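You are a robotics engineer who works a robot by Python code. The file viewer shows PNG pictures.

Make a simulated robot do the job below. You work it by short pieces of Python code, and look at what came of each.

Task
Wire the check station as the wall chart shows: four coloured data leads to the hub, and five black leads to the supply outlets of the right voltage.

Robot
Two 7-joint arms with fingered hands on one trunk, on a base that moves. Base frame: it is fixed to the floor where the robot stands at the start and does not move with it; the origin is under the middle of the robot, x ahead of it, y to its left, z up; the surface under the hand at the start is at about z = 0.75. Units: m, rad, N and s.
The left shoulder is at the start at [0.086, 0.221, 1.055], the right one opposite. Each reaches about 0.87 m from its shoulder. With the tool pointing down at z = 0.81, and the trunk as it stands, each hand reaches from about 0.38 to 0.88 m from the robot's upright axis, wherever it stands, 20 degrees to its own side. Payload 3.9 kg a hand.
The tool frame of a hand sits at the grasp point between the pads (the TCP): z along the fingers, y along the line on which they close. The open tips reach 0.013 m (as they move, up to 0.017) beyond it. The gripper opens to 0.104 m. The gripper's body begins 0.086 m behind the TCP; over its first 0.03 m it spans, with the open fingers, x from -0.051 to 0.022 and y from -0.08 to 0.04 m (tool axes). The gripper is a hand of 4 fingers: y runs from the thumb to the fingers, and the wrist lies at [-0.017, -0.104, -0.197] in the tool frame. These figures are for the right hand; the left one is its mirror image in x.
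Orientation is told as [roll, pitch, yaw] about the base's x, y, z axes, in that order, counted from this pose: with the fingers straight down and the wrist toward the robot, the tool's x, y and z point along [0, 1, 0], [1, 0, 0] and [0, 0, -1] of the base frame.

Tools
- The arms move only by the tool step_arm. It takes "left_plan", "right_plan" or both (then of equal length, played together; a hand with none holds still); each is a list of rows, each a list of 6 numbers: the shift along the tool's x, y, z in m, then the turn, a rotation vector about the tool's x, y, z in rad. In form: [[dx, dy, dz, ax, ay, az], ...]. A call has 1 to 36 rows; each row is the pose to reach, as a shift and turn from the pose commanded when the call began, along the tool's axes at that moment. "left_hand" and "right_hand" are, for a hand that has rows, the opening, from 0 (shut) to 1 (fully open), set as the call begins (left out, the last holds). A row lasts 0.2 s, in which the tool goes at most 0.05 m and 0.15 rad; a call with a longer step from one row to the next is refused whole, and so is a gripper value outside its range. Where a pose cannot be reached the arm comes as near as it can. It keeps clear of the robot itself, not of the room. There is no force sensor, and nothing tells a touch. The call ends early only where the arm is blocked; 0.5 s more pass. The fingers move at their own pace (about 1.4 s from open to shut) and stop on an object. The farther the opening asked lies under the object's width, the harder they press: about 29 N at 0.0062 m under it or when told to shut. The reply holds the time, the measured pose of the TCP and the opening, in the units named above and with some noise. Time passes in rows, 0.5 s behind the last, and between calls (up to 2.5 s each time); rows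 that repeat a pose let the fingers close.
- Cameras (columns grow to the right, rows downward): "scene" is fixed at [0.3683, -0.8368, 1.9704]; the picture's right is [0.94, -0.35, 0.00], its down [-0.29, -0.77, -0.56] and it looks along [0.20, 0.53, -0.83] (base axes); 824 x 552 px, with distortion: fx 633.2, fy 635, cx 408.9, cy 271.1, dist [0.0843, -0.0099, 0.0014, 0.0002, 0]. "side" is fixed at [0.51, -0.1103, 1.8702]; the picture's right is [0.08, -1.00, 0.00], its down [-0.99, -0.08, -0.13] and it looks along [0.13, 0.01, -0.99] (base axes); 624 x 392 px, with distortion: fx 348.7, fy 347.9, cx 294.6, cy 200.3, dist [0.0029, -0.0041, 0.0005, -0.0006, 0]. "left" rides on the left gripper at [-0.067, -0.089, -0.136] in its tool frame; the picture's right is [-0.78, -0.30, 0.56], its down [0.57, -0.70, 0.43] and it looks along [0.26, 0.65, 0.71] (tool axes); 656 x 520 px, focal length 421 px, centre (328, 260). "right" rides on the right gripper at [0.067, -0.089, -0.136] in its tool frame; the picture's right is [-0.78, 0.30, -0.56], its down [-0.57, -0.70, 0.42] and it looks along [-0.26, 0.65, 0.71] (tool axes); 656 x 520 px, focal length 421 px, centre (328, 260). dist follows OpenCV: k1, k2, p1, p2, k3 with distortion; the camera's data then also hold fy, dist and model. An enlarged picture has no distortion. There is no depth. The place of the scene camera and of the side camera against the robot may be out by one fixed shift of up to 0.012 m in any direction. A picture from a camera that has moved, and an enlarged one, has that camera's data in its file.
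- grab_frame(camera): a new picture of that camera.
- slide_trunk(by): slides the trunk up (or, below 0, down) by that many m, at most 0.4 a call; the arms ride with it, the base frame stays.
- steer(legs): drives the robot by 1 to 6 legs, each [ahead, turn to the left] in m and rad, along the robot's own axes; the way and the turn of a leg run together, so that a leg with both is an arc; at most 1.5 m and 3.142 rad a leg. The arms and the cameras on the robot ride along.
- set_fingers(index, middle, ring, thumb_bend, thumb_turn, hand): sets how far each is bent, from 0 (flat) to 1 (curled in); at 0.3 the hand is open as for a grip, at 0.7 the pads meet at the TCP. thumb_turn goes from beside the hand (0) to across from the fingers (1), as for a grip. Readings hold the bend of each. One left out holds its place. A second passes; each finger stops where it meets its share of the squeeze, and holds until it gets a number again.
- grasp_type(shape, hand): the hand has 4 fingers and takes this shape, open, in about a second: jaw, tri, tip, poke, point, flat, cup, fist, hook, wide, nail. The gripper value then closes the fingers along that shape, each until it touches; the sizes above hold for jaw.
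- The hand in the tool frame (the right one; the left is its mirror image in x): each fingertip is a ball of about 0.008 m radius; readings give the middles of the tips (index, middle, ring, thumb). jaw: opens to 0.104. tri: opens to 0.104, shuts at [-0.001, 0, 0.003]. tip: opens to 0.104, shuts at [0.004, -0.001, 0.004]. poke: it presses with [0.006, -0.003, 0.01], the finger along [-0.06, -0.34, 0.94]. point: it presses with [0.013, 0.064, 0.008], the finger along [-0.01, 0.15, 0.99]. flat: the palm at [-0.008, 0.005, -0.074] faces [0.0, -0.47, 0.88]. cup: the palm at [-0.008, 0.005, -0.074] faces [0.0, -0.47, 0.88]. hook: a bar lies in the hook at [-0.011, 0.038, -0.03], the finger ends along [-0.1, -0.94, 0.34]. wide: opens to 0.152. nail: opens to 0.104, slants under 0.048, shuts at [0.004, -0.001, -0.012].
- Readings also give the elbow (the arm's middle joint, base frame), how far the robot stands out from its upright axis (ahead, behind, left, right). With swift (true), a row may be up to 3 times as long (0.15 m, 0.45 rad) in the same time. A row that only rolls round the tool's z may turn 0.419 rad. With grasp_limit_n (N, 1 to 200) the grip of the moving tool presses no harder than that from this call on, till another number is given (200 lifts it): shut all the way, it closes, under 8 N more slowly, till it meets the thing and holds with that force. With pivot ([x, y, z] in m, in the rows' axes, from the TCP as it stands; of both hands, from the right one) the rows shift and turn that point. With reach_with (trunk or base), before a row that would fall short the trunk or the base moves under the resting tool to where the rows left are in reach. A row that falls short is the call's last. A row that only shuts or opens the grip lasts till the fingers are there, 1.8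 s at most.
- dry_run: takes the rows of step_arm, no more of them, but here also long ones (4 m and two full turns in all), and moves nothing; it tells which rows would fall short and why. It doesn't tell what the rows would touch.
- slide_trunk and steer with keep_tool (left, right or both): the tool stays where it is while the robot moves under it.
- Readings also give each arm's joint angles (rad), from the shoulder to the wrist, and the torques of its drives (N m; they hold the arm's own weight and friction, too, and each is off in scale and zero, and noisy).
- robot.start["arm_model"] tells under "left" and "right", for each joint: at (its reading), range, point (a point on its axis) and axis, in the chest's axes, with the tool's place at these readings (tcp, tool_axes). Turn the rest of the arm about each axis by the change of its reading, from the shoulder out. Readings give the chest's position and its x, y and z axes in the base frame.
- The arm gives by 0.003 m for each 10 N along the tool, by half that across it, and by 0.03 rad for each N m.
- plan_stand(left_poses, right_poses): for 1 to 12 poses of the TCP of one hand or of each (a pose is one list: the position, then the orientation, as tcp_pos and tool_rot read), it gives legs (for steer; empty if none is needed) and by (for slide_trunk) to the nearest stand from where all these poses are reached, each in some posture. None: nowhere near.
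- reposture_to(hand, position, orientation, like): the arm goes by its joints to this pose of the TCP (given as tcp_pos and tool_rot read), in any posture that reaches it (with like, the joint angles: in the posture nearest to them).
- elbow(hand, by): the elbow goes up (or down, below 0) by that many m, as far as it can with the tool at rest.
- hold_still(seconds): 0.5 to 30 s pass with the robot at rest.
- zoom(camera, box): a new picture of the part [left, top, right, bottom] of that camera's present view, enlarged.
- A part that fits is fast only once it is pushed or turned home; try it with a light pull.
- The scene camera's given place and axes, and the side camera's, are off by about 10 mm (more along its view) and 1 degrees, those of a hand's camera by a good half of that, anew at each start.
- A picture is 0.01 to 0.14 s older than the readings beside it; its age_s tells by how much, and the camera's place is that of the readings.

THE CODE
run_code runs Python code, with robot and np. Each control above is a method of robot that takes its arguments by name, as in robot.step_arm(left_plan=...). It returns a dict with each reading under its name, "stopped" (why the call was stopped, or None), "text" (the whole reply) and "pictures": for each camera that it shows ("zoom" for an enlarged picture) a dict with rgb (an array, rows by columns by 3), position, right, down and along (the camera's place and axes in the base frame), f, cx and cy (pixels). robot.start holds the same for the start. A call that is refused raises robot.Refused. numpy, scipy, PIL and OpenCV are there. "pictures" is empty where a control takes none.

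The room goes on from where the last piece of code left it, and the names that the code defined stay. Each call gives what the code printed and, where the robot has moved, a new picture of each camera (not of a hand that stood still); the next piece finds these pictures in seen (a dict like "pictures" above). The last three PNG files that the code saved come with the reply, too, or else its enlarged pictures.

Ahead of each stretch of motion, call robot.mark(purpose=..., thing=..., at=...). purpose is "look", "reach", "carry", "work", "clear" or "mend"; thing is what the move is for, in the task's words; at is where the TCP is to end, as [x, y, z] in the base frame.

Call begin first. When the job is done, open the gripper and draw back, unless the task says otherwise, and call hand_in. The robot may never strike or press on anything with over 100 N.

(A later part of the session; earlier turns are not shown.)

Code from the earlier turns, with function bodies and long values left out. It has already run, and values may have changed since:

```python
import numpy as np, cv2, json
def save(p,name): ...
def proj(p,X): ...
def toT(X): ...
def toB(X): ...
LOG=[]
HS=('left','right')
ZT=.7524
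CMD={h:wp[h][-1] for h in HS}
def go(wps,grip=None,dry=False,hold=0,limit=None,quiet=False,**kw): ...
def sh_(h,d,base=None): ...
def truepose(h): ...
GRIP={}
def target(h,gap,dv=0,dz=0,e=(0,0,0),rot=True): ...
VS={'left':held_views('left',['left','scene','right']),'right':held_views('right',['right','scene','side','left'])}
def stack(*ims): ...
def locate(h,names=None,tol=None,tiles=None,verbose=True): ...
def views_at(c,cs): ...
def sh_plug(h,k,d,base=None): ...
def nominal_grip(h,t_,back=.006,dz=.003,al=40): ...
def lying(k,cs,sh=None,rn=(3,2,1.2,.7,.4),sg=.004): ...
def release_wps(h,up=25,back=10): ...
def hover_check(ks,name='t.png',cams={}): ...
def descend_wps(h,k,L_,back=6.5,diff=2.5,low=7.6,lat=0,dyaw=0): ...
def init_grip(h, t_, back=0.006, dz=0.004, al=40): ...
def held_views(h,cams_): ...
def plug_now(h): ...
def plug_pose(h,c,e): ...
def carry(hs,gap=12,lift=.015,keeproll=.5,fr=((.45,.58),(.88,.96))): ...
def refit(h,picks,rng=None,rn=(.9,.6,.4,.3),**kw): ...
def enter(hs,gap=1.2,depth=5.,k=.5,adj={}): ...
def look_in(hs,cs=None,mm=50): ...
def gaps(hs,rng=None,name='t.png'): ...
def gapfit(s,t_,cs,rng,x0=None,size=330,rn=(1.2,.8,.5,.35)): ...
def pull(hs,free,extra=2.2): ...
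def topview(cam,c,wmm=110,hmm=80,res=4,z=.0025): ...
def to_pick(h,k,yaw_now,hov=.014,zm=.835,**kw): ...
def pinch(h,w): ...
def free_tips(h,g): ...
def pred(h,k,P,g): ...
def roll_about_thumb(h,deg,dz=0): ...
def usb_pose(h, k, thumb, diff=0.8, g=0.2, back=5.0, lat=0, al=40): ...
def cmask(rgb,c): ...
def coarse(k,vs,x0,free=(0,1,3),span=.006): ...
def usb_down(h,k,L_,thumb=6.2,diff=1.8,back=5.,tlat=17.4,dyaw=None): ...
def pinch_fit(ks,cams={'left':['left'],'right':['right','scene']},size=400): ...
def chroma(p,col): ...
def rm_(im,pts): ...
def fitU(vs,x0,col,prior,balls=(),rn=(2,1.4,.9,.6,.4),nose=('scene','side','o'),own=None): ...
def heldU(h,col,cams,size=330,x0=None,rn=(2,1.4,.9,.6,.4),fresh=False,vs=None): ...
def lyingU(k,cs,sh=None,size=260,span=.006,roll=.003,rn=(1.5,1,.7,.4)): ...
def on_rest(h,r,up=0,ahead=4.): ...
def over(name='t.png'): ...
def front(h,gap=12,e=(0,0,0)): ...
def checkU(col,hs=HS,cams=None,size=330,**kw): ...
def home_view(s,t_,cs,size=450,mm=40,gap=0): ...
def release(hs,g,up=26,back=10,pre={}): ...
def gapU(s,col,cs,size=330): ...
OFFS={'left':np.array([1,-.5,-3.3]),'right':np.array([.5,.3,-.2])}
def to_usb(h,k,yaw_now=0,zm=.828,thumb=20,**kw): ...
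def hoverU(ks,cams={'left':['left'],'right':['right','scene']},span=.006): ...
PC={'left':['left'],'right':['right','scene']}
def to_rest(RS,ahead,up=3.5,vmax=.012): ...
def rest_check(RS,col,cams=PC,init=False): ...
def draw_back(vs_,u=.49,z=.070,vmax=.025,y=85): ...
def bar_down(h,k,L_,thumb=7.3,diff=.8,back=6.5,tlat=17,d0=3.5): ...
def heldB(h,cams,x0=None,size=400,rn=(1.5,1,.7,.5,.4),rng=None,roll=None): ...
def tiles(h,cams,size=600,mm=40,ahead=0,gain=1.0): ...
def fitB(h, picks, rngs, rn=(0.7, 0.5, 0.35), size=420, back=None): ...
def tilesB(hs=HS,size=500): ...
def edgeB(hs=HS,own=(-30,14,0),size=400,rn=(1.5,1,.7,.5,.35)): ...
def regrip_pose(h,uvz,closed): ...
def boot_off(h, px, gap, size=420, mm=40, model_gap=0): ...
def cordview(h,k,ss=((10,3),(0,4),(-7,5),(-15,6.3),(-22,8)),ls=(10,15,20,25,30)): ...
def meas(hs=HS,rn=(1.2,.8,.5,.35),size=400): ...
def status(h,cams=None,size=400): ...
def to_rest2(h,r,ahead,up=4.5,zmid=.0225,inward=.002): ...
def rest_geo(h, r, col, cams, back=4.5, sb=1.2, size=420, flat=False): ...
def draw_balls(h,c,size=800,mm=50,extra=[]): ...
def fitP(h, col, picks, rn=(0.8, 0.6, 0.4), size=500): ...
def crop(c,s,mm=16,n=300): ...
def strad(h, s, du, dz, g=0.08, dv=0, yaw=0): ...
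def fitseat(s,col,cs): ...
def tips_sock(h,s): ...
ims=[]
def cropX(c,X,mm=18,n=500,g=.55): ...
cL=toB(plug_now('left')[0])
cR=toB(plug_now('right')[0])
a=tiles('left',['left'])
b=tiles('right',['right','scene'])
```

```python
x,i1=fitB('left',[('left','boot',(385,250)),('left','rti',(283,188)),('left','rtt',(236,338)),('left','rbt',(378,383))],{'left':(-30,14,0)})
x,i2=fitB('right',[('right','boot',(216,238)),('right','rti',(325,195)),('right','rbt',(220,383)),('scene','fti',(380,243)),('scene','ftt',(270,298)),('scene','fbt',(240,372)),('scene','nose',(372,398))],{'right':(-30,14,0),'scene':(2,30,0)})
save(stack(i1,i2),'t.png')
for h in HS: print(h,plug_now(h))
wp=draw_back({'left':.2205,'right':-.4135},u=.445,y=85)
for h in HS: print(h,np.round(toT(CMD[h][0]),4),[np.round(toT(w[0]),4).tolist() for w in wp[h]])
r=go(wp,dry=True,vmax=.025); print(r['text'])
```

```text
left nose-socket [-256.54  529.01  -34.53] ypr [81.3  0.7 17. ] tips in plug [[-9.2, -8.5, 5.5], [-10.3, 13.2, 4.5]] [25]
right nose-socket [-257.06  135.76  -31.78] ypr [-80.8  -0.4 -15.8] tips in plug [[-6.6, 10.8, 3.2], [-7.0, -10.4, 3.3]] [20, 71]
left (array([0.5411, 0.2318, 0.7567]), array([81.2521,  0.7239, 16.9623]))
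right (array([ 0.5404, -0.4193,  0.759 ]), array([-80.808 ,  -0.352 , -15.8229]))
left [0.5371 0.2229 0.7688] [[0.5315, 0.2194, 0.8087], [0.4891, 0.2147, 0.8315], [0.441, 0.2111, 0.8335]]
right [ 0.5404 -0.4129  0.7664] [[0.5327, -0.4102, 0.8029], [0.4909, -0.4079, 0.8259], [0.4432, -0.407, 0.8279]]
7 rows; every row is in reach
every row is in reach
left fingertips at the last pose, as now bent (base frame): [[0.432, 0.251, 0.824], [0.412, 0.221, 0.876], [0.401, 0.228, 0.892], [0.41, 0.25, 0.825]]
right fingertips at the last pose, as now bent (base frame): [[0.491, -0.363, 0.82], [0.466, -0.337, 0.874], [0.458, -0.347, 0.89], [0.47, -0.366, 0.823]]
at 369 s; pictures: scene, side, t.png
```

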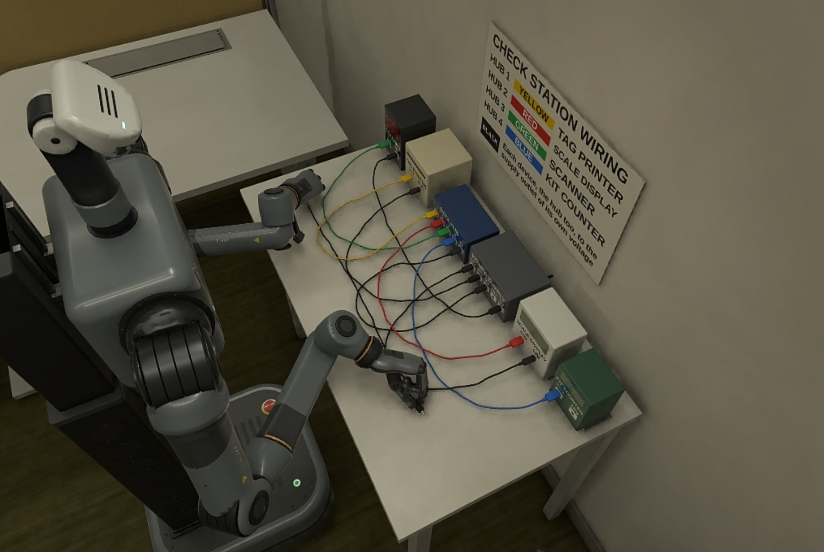

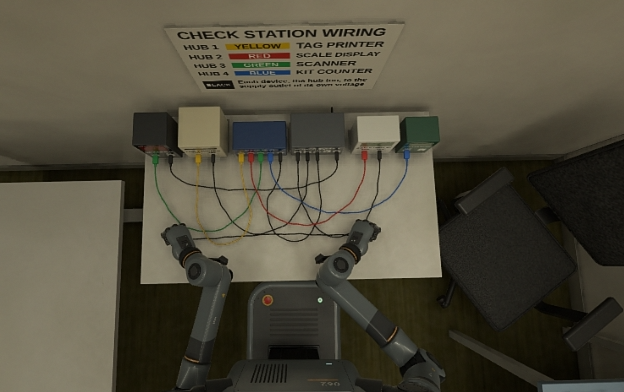

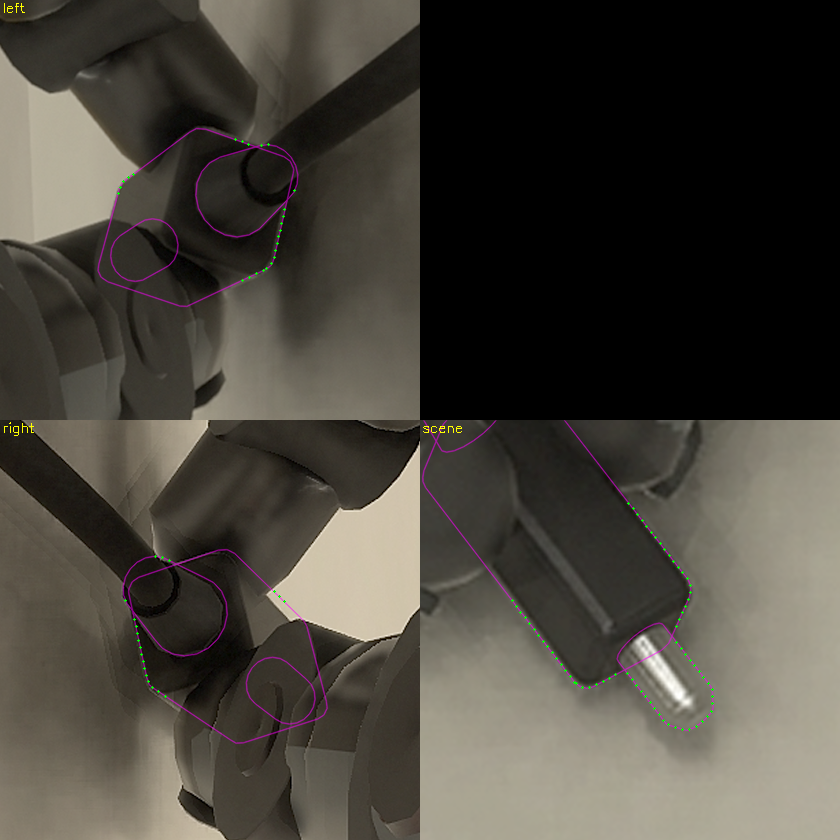

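```python
h='left'; X,T=truepose(h); c=X+T@GRIP[h][1]; o=VS[h][0]['position']; d=(c-o)/np.linalg.norm(c-o)
c2=c-d*.0048; GRIP[h]=(GRIP[h][0],T.T@(c2-X),'B'); print(plug_now(h))
wp=draw_back({'left':.2205,'right':-.4135},u=.448,y=82)
for h in HS: print(h,np.round(toT(CMD[h][0]),4),[np.round(toT(w[0]),4).tolist() for w in wp[h]])
robot.mark(purpose='carry',thing='last black lead (18 V to the kit counter)',at=wp['left'][-1][0].tolist())
r=go(wp,vmax=.02)
over('t2.png')
```

```text
(array([0.5396, 0.2275, 0.7582]), array([81.2521,  0.7239, 16.9623]))
left [0.5371 0.2229 0.7688] [[0.5314, 0.2199, 0.8073], [0.491, 0.2171, 0.8302], [0.4452, 0.2156, 0.8322]]
right [ 0.5404 -0.4129  0.7664] [[0.5326, -0.4103, 0.8029], [0.492, -0.408, 0.8259], [0.4458, -0.4071, 0.8279]]
left 8 rows; cam-cmd [ 1.3 -0.8 -2.6] tcp-cmd [ 2.3 -1.3 -3.5] deg [-0.29  0.    0.09] w 0.007 tips [-0.0076, 0.0114, 0.0036] [-0.0008, -0.0109, 0.0025]
right 8 rows; cam-cmd [-0.5 -0.6 -0.7] tcp-cmd [1.3 0.4 0.3] deg [-0.02 -0.35 -0.03] w 0.0061 tips [0.0083, 0.0095, 0.0041] [0.0012, -0.0124, 0.003]
at 372 s; pictures: scene, right, left, side, t2.png
```

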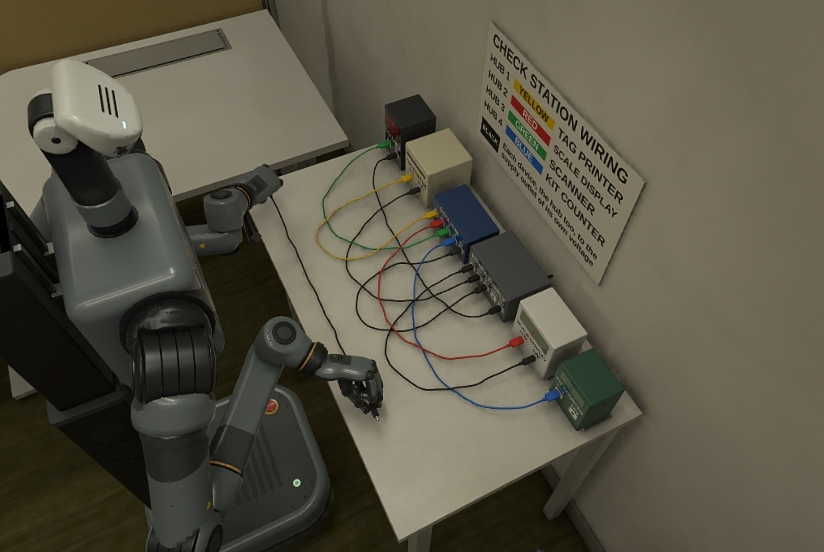

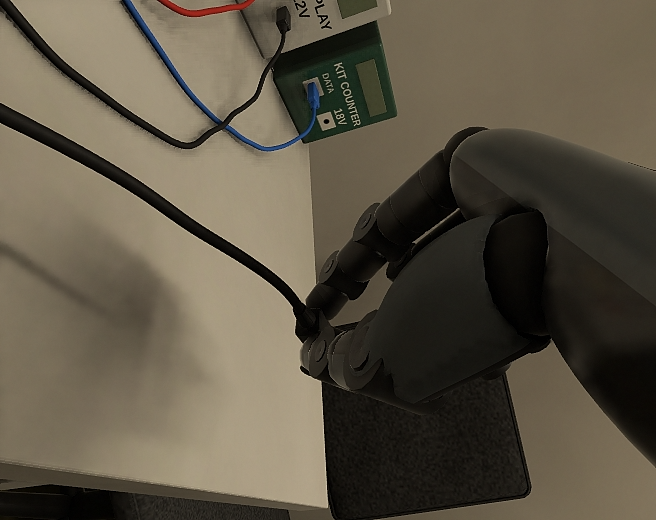

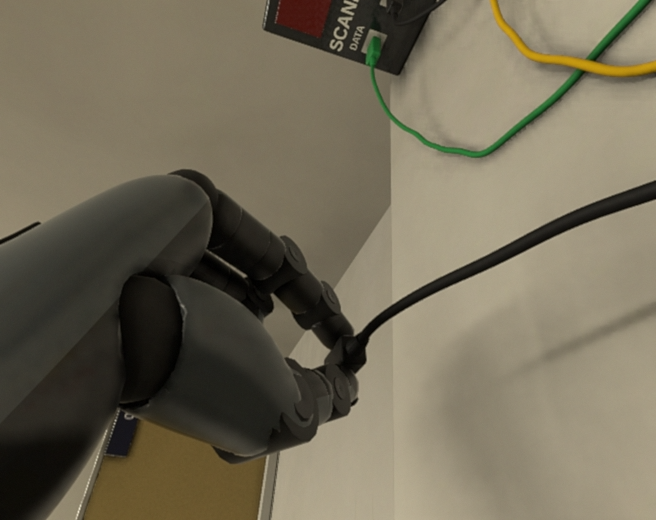

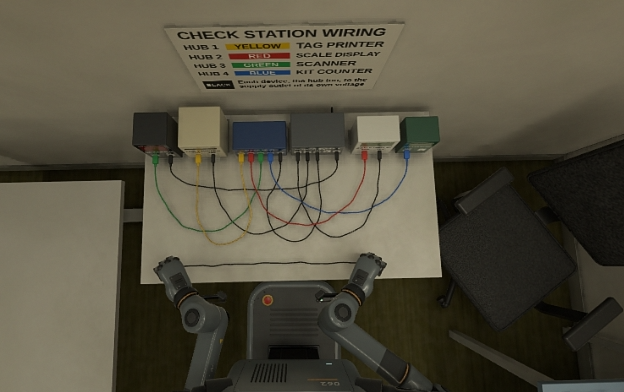

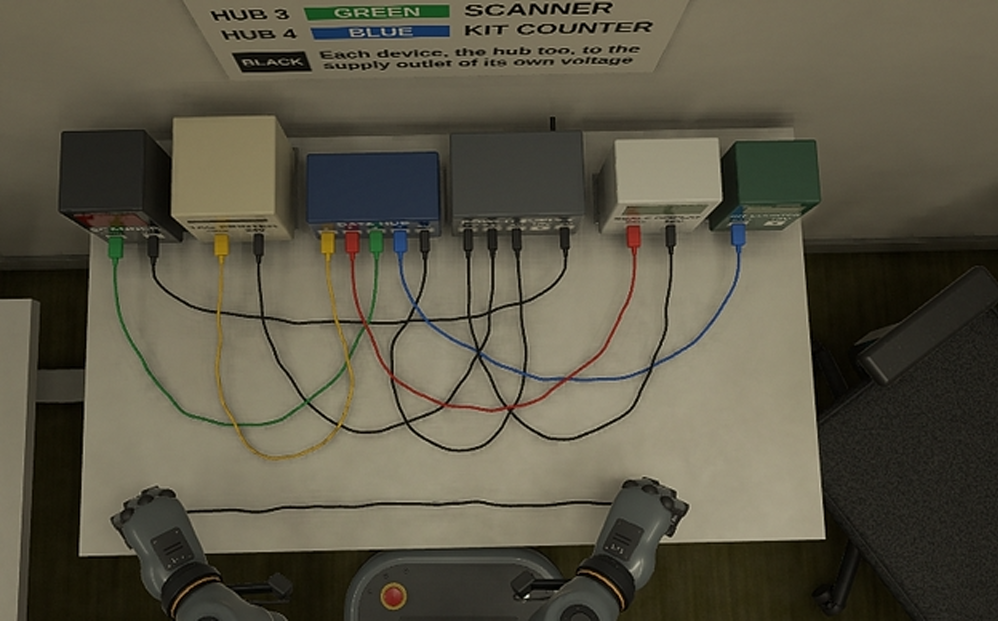

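```python
for h in HS: locate(h)
a=tiles('left',['left','side'],size=450); b=tiles('right',['right','scene'],size=450)
save(stack(a,b),'t.png')
OFF={h:OFFS[h].copy() for h in HS}
def carry5():
    out={}
    for h,s,vs_ in [('left',1,(.14,-.05,-.235,-.2744)),('right',-1,(-.478,-.555,-.5758,-.5778))]:
        rl=plug_now(h)[1][2]
        out[h]=[plug_pose(h,[u,v,ZT+z],(s*y,0,rl)) for u,v,z,y in zip((.53,.64,.718,.752),vs_,(.105,.115,.080,.052),(65,35,6,0))]+[front(h,10,(0,0,rl))]
    return out
for h in HS: print(h,plug_now(h))
r=go(carry5(),dry=True); print(r['text'])
```

```text
left located scD:33/0.02 shift [ 0.33  0.15 -0.1 ] mrad [-0.5 -0.6 -0.3]
right located kcD:34/0.03 kcP:76/0.05 shift [1.03 0.4  0.34] mrad [ 0.5 -0.2 -0.1]
left (array([0.4495, 0.2202, 0.8214]), array([82.1309,  0.2722,  8.4236]))
right (array([ 0.4482, -0.4139,  0.8211]), array([-81.9964,  -0.0587,  -7.5749]))
17 rows; every row is in reach
every row is in reach
left fingertips at the last pose, as now bent (base frame): [[0.788, -0.213, 0.795], [0.754, -0.196, 0.849], [0.76, -0.184, 0.864], [0.781, -0.191, 0.794]]
right fingertips at the last pose, as now bent (base frame): [[0.811, -0.492, 0.792], [0.782, -0.514, 0.848], [0.792, -0.524, 0.863], [0.809, -0.515, 0.791]]
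at 372 s; pictures: scene, side, t.png
```

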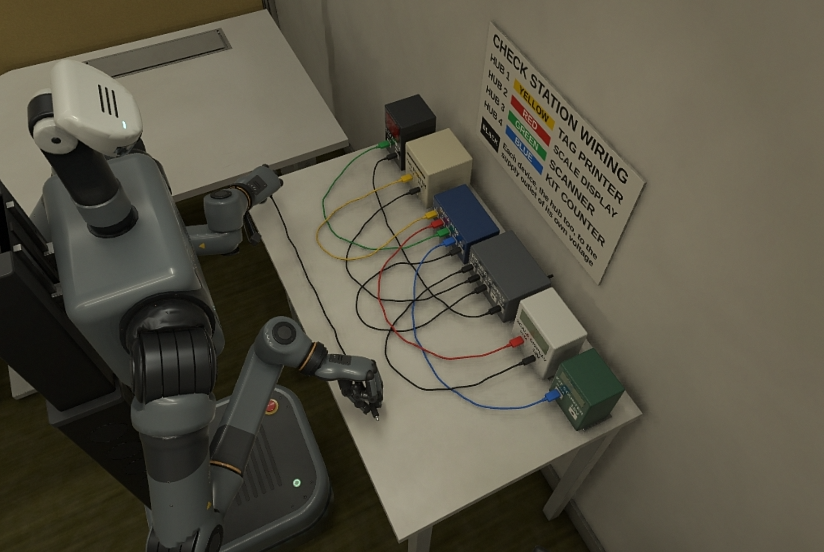

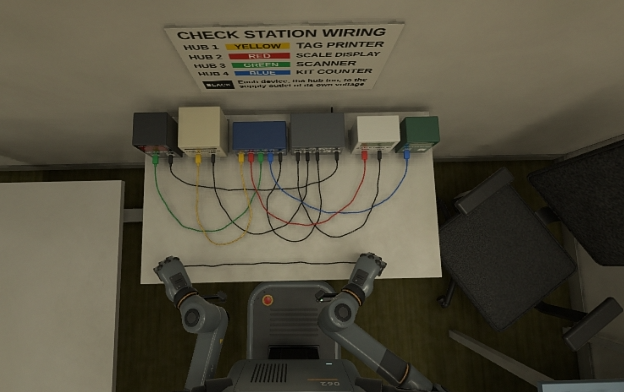

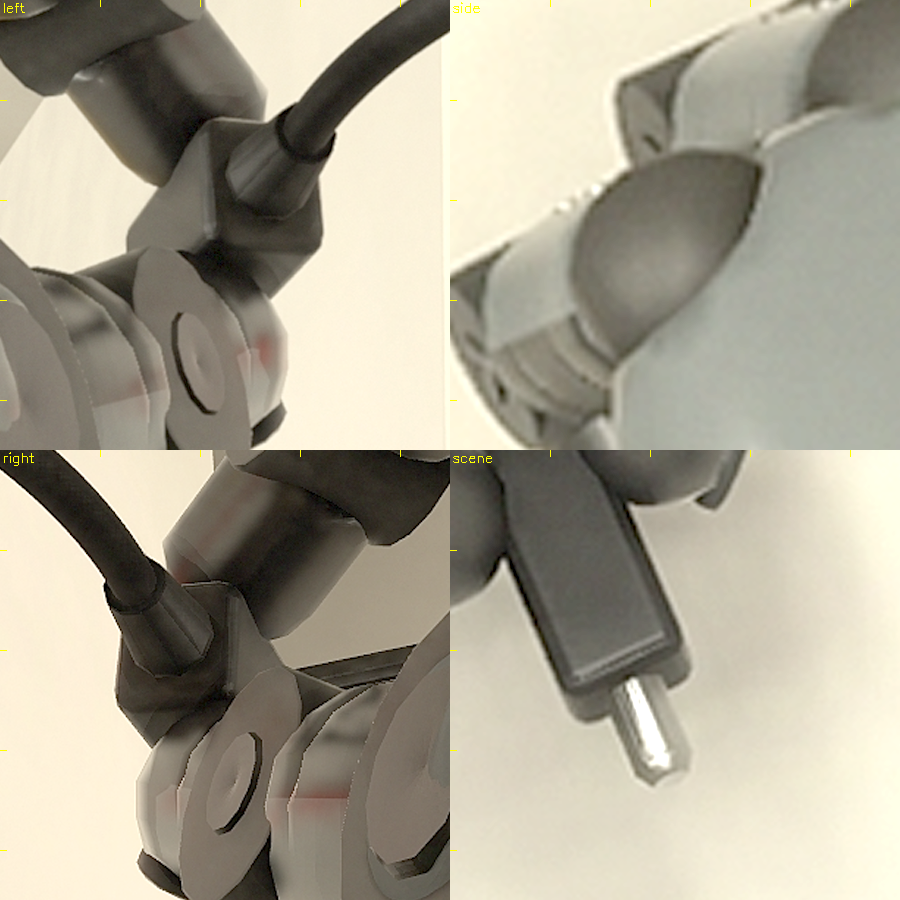

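```python
x,i1=fitB('left',[('left','boot',(306,133)),('left','rti',(210,124)),('left','rtt',(212,243)),('left','rbt',(319,245))],{'left':(-30,14,0)},back=.006)
x,i2=fitB('right',[('right','boot',(135,133)),('right','rti',(235,137)),('right','rtt',(232,245)),('right','rbt',(120,252)),('scene','fti',(226,183)),('scene','ftt',(122,230)),('scene','fbt',(130,268)),('scene','fbi',(238,218)),('scene','nose',(210,308))],{'right':(-30,14,0),'scene':(2,30,0)})
save(stack(i1,i2),'t.png')
for h in HS: print(h,plug_now(h))
```

```text
left nose-socket [-351.61  519.01   27.71] ypr [93.1  1.  -2.7] tips in plug [[-7.6, -9.1, 5.6], [-7.7, 14.2, 4.6]] [31, 0]
right nose-socket [-354.85  142.54   27.37] ypr [-92.2   1.2   4.5] tips in plug [[-6.9, 11.1, 3.1], [-6.7, -11.9, 3.5]] [27, 71]
left (array([0.4508, 0.2216, 0.8191]), array([93.0975,  0.9663, -2.6554]))
right (array([ 0.4471, -0.4123,  0.8188]), array([-92.2307,   1.1654,   4.4788]))
at 372 s; pictures: t.png
```

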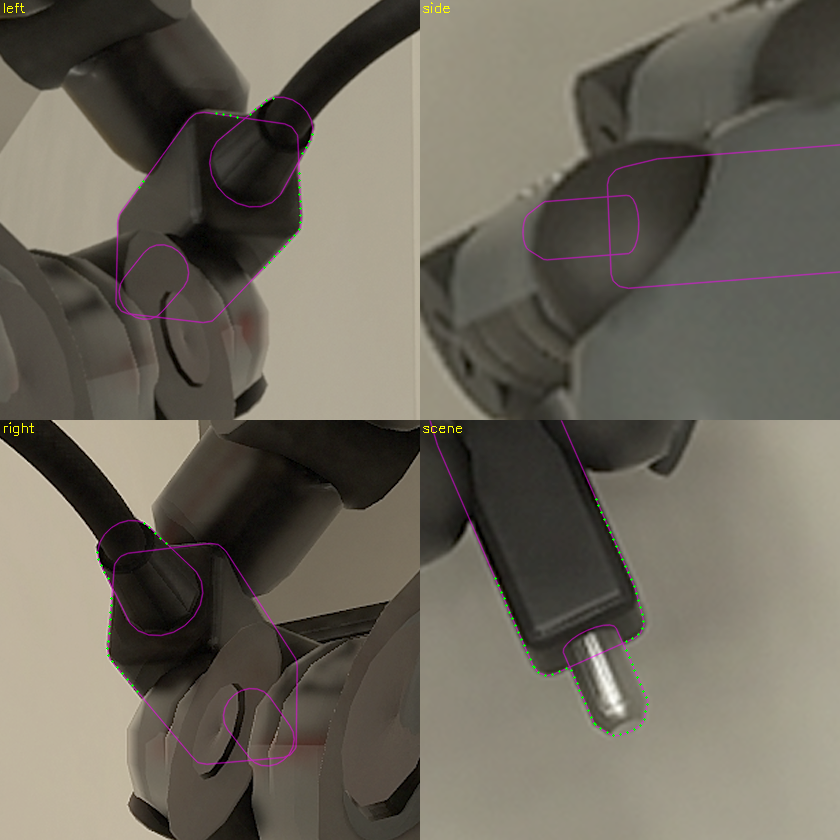

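```python
h='left'; X,T=truepose(h); c=X+T@GRIP[h][1]; o=VS[h][0]['position']; d=(c-o)/np.linalg.norm(c-o)
GRIP[h]=(GRIP[h][0],T.T@(c-d*.003-X),'B')
wp=carry5()
r=go(wp,dry=True)
if 'every row is in reach' in r['text']:
    robot.mark(purpose='carry',thing='last black lead (18 V to the kit counter)',at=wp['left'][-1][0].tolist())
    r=go(wp,vmax=.035)
    b0=LOG[-1]
    for h in HS: locate(h)
    BC={'left':['left','scene','right'],'right':['right','scene','left']}
    save(stack(tiles('left',BC['left'],size=450),tiles('right',BC['right'],size=450)),'t.png'); over('t2.png')
```

```text
18 rows; every row is in reach
left 20 rows; cam-cmd [ 0.4  1.4 -0.5] tcp-cmd [ 2.1  1.3 -2.8] deg [-0.35 -0.11  0.2 ] w 0.0049 tips [-0.0076, 0.0114, 0.0036] [-0.0022, -0.0121, 0.0031]
right 20 rows; cam-cmd [-0.6  1.2  0.6] tcp-cmd [1.5 2.  0.4] deg [-0.2  -0.43  0.31] w 0.0069 tips [0.0083, 0.0095, 0.0041] [0.0026, -0.0115, 0.003]
left located p5:27/0.02 p18:10/0.09 kcD:35/0.06 kcP:45/0.06 shift [ 0.2   0.25 -0.68] mrad [0.8 0.2 0.5]
right located p24:13/0.03 p5:23/0.02 p18:30/0.03 p9:41/0.03 kcP:13/0.12 shift [ 1.13  1.25 -0.05] mrad [-0.1 -0.2 -0.3]
at 376 s; pictures: scene, right, left, side, t.png, t2.png
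```

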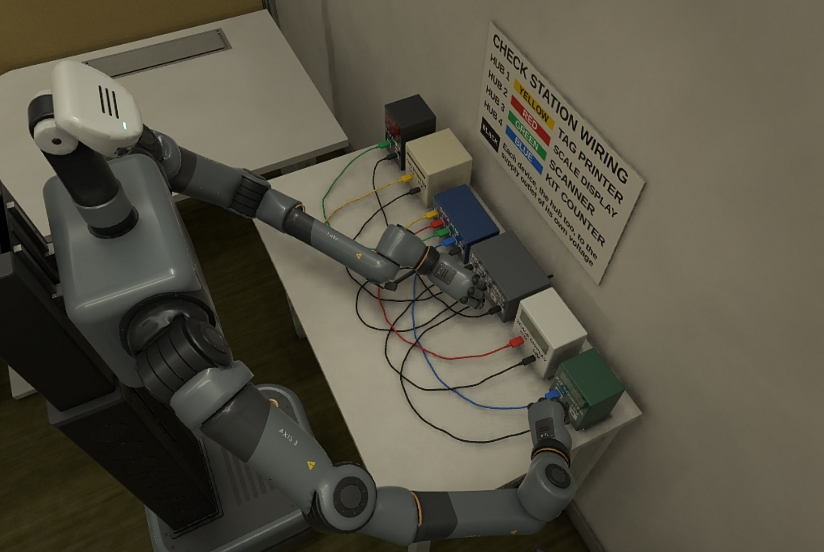

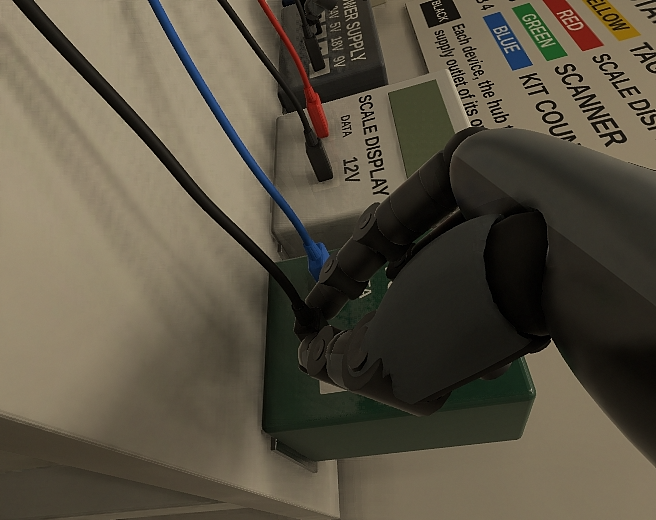

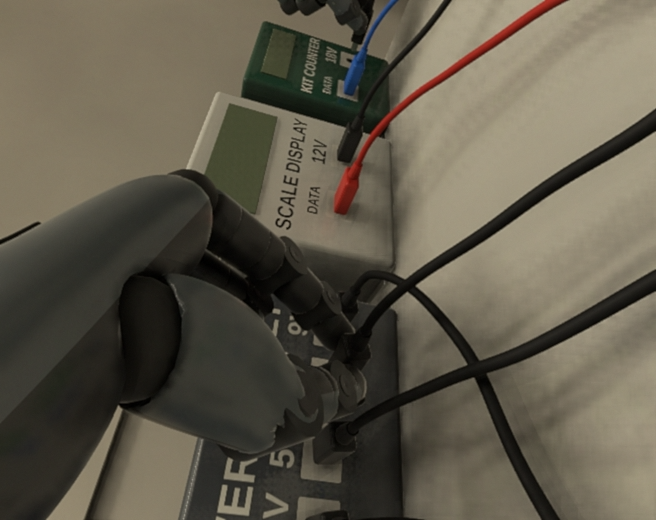

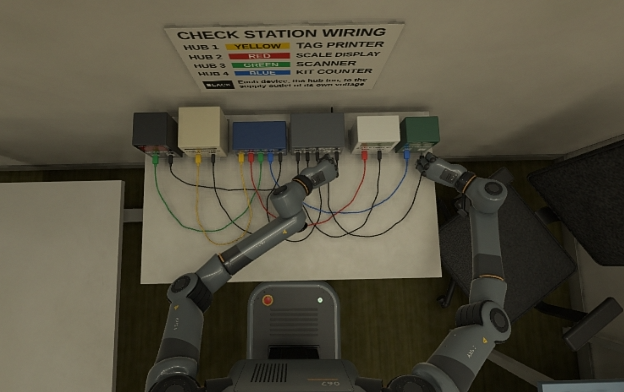

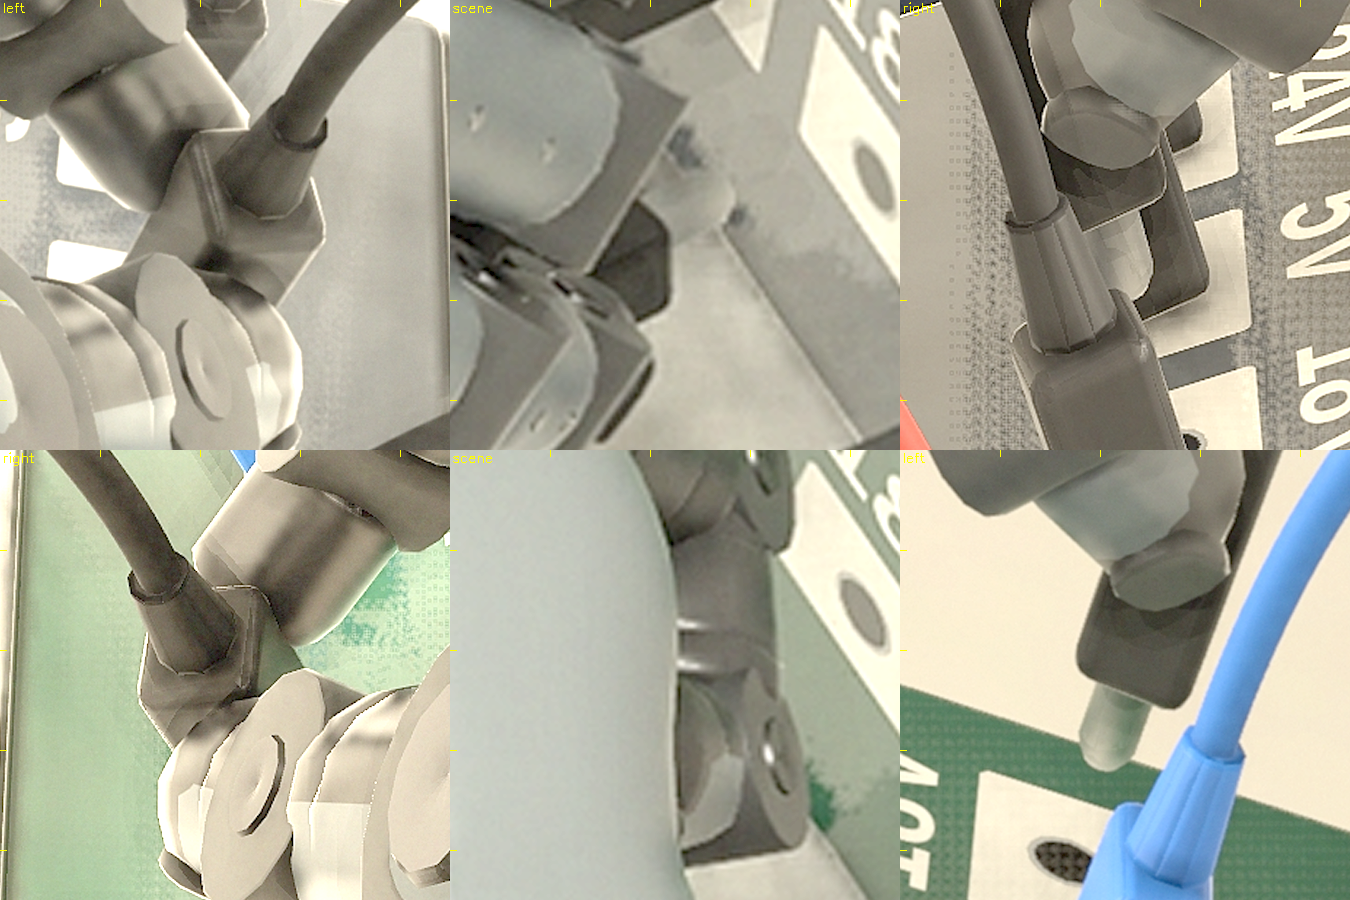

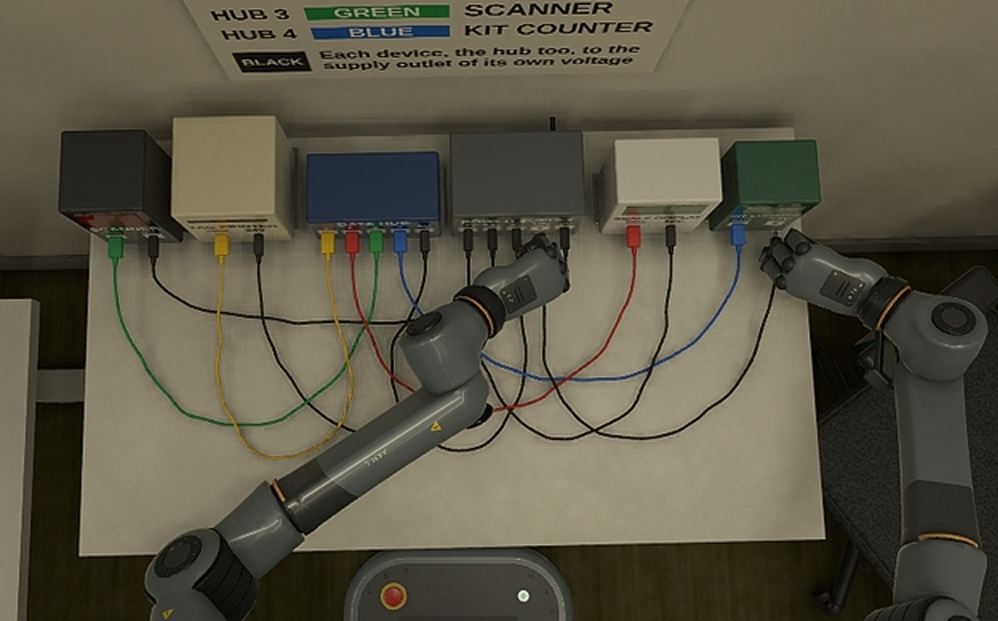

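```python
RG={'left':{'left':(-30,14,0),'scene':(8,30,0),'right':(8,30,0)},'right':{'right':(-30,14,0),'left':(2,30,0)}}
x,i1=fitB('left',[('left','boot',(300,120)),('left','rti',(195,137)),('left','rtt',(218,245)),('left','rbt',(320,236)),('scene','nose',(255,197)),('scene','fbi',(215,305)),('scene','fti',(215,228)),('right','fti',(263,193)),('right','fbi',(185,226))],RG['left'],back=.006)
x,i2=fitB('right',[('right','boot',(158,128)),('right','rti',(262,143)),('right','rtt',(250,245)),('right','rbt',(143,240)),('left','fti',(184,210)),('left','fbi',(281,251)),('left','nose',(210,295))],RG['right'],back=.006)
save(stack(i1,i2),'t.png')
for h in HS: print(h,'true-cmd',np.round(toT(truepose(h)[0]-CMD[h][0])*1000,1))
```

```text
left nose-socket [-13.25   4.4    1.37] ypr [  4.9   1.4 -11.5] tips in plug [[-3.5, -11.0, 3.6], [-2.4, 13.0, 4.5]] [39, 45, 49]
right nose-socket [-10.58   1.23   0.39] ypr [-2.3  0.1  7.7] tips in plug [[-6.7, 11.0, 2.8], [-6.4, -10.7, 3.8]] [27, 0, 58]
left true-cmd [ 0.3  1.7 -0.9]
right true-cmd [0.6 2.5 0.6]
at 376 s; pictures: t.png
```

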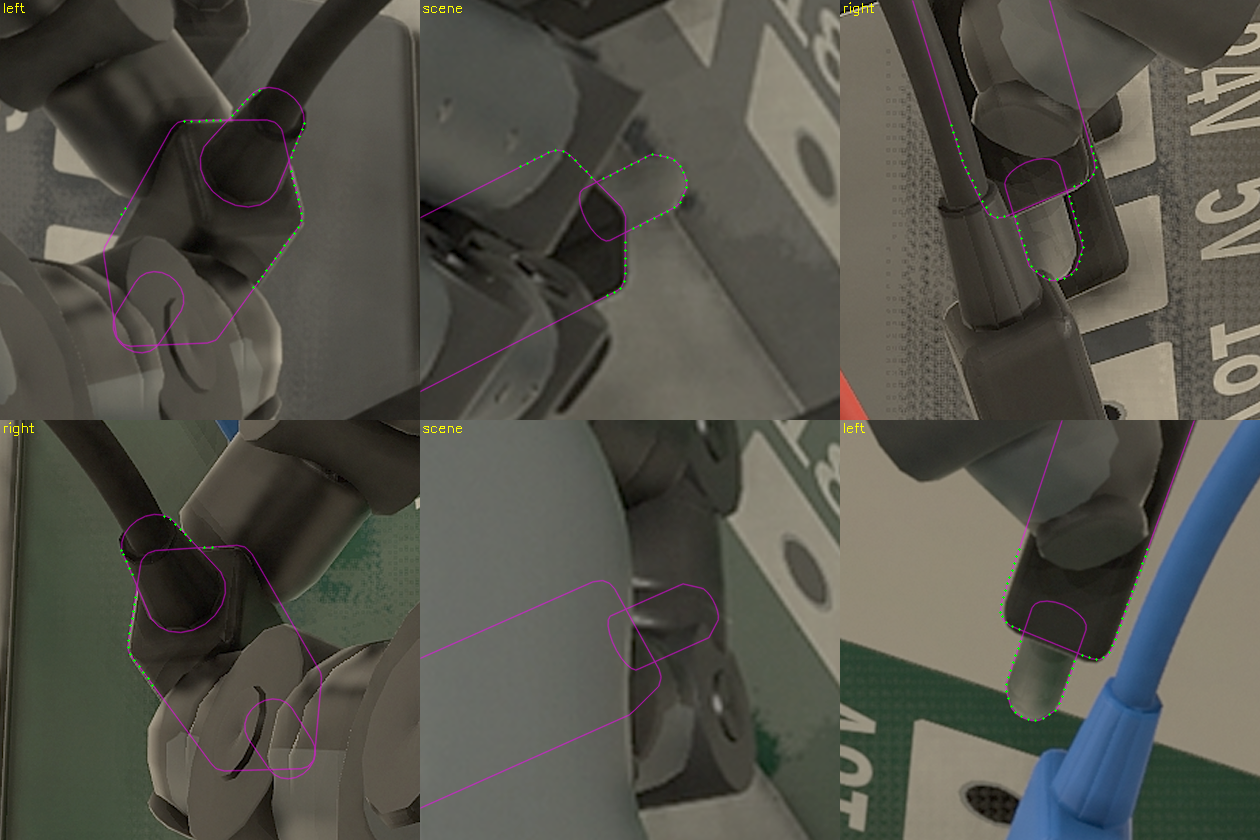

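```python
wp={'left':[target('left',2.8,e=(2,.5,-10))],'right':[target('right',2.5,e=(-1,0,7))]}
wp['left']=[sh_('left',[-5,-.5,0],wp['left'][0]),wp['left'][0]]; wp['right']=[sh_('right',[-4,-.3,0],wp['right'][0]),wp['right'][0]]
robot.mark(purpose='carry',thing='last black lead (18 V to the kit counter)',at=wp['left'][-1][0].tolist())
r=go(wp,vmax=.006,ease=False)
BC['right']=['right','side','left']; RG['right']={'right':(-30,14,0),'left':(2,30,0),'side':(13,30,0)}
meas(rn=(1.5,1,.6,.4))
```

```text
left 3 rows; cam-cmd [ 0.6  1.4 -2.2] tcp-cmd [ 1.4  0.4 -3.7] deg [-0.22  0.2   0.01] w 0.0049 tips [-0.008, 0.0109, 0.0044] [-0.0026, -0.011, 0.0036]
right 3 rows; cam-cmd [-2.1  0.3  1.2] tcp-cmd [-1.   0.4 -0.9] deg [ 0.02 -0.16 -0.03] w 0.007 tips [0.0083, 0.0095, 0.0041] [0.0007, -0.0117, 0.003]
left nose-socket [-1.66 -2.03 -0.69] ypr [ 0.9  0.9 -5.2] tips in plug [[-4.1, -9.9, 3.4], [-3.5, 12.6, 2.9]] [31, 42, 42]
   F [ 7.9 -5.  -4. ] true-cmd [ 0.5  0.5 -1.6]
right nose-socket [-3.19 -1.41  0.27] ypr [-0.8 -0.8  7.9] tips in plug [[-8.0, 10.6, 2.8], [-6.4, -11.8, 5.2]] [32, 27, 62]
   F [1.3 0.8 0.2] true-cmd [-1.5  0.4  0.5]
at 377 s; pictures: scene, right, left, side, t.png
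```

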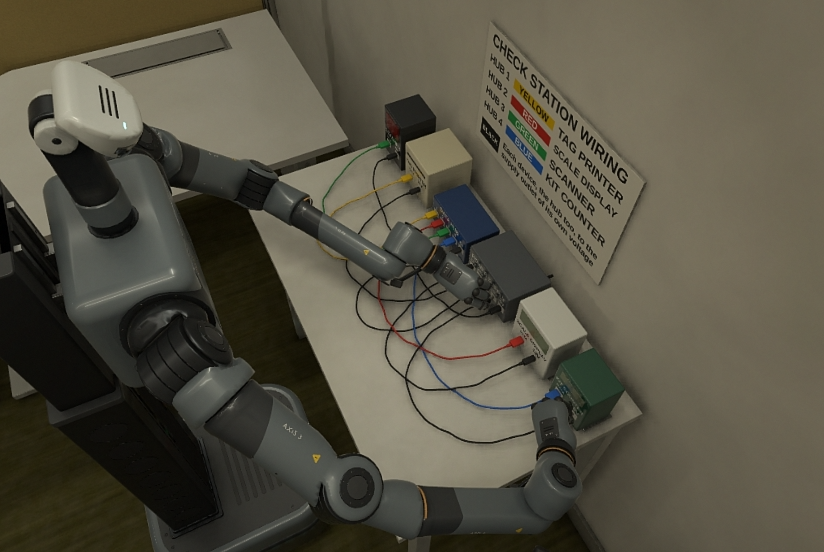

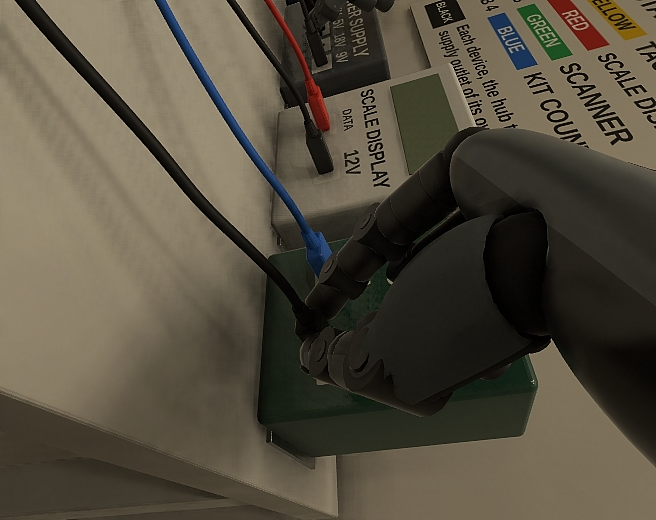

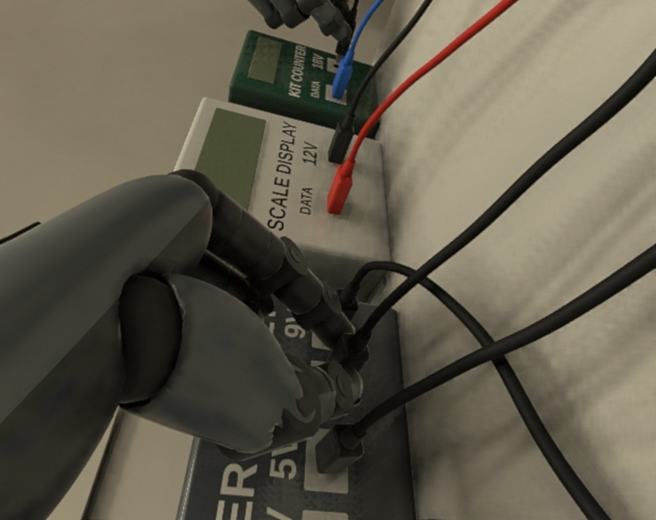

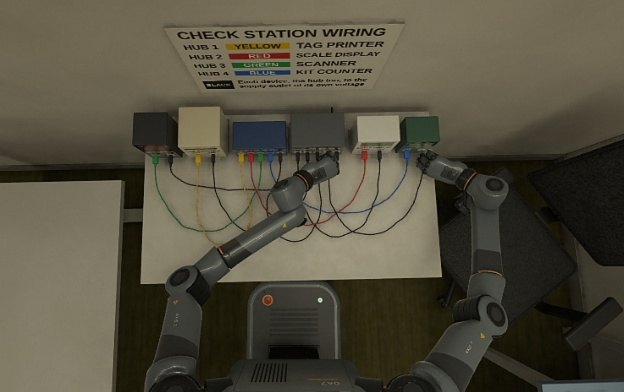

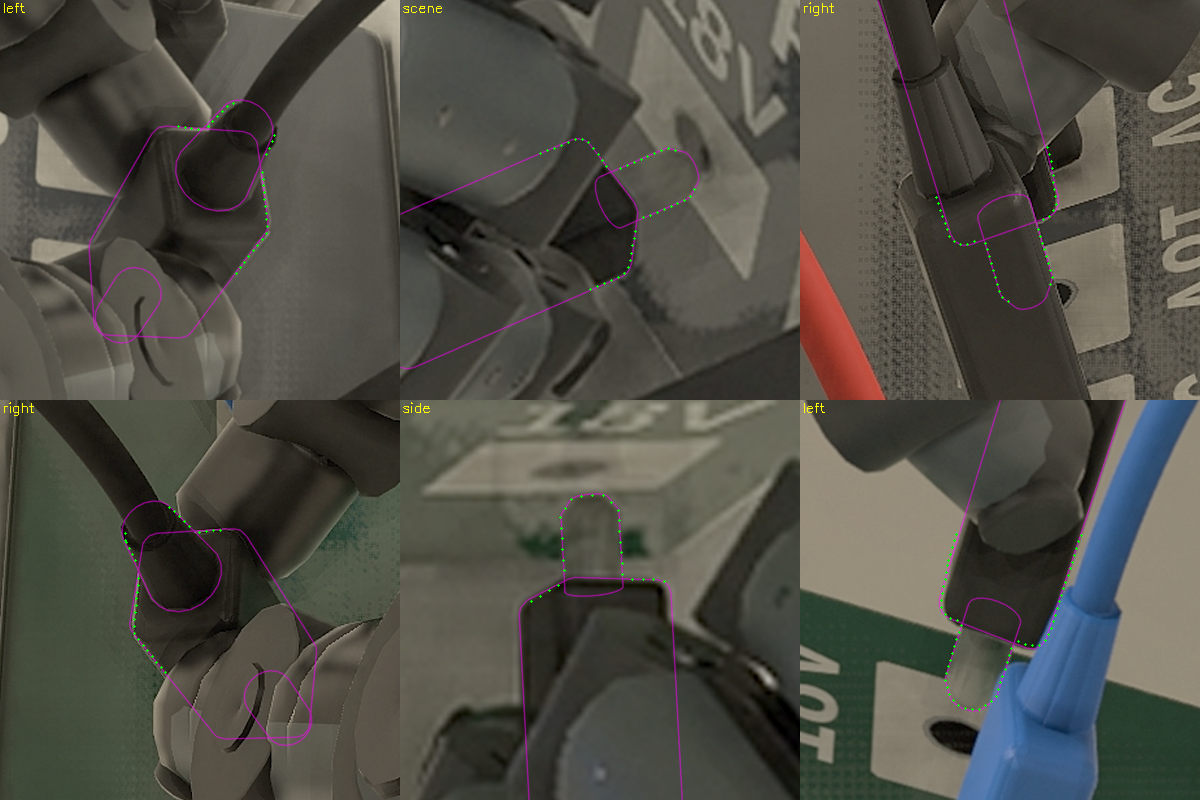

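```python
wp=enter(HS,gap=1.6,depth=5.2)
for h in HS: print(h,[np.round(toT(w[0]-CMD[h][0])*1000,1) for w in wp[h]])
wp={h:[wp[h][0],sh_(h,[2.2,0,0],wp[h][0]),wp[h][1]] for h in HS}
b0=LOG[-1]
robot.mark(purpose='work',thing='last black lead (18 V to the kit counter)',at=wp['left'][-1][0].tolist())
r=go(wp,vmax=.003,ease=False)
RG['left']={'left':(-30,14,0),'scene':(8,30,0)}
meas(rn=(1.5,1,.6,.4))
```

```text
left [array([0. , 2.2, 0.5]), array([5.2, 2.2, 0.5])]
right [array([ 1.7,  1.2, -0.1]), array([ 6.9,  1.2, -0.1])]
left 3 rows; cam-cmd [-1.2  0.8 -0.9] tcp-cmd [ 0.  -0.7 -2.3] deg [-0.04 -0.14  0.53] w 0.0056 tips [-0.0079, 0.0111, 0.0044] [-0.0013, -0.0108, 0.0032]
right 3 rows; cam-cmd [-2.4  0.1  0.3] tcp-cmd [-0.8 -0.3  1.3] deg [-0.   -0.45  0.01] w 0.0058 tips [0.0083, 0.0095, 0.0041] [0.0, -0.0105, 0.0015]
left nose-socket [ 1.86 -0.63  0.73] ypr [-6.3  3.6  1.5] tips in plug [[-2.7, -11.1, 3.0], [-4.3, 11.7, 1.0]] [26, 30, 0]
   F [ 2.5  0.  -0.2] true-cmd [-1.1  1.6 -1. ]
right nose-socket [ 3.09  0.17 -0.15] ypr [ 3.9  3.2 -0.7] tips in plug [[-7.1, 11.9, 3.1], [-7.5, -9.9, 4.0]] [27, 17, 53]
   F [ 3.6  0.1 -0.3] true-cmd [-1.8  0.1  0.9]
at 379 s; pictures: scene, right, left, side, t.png
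```

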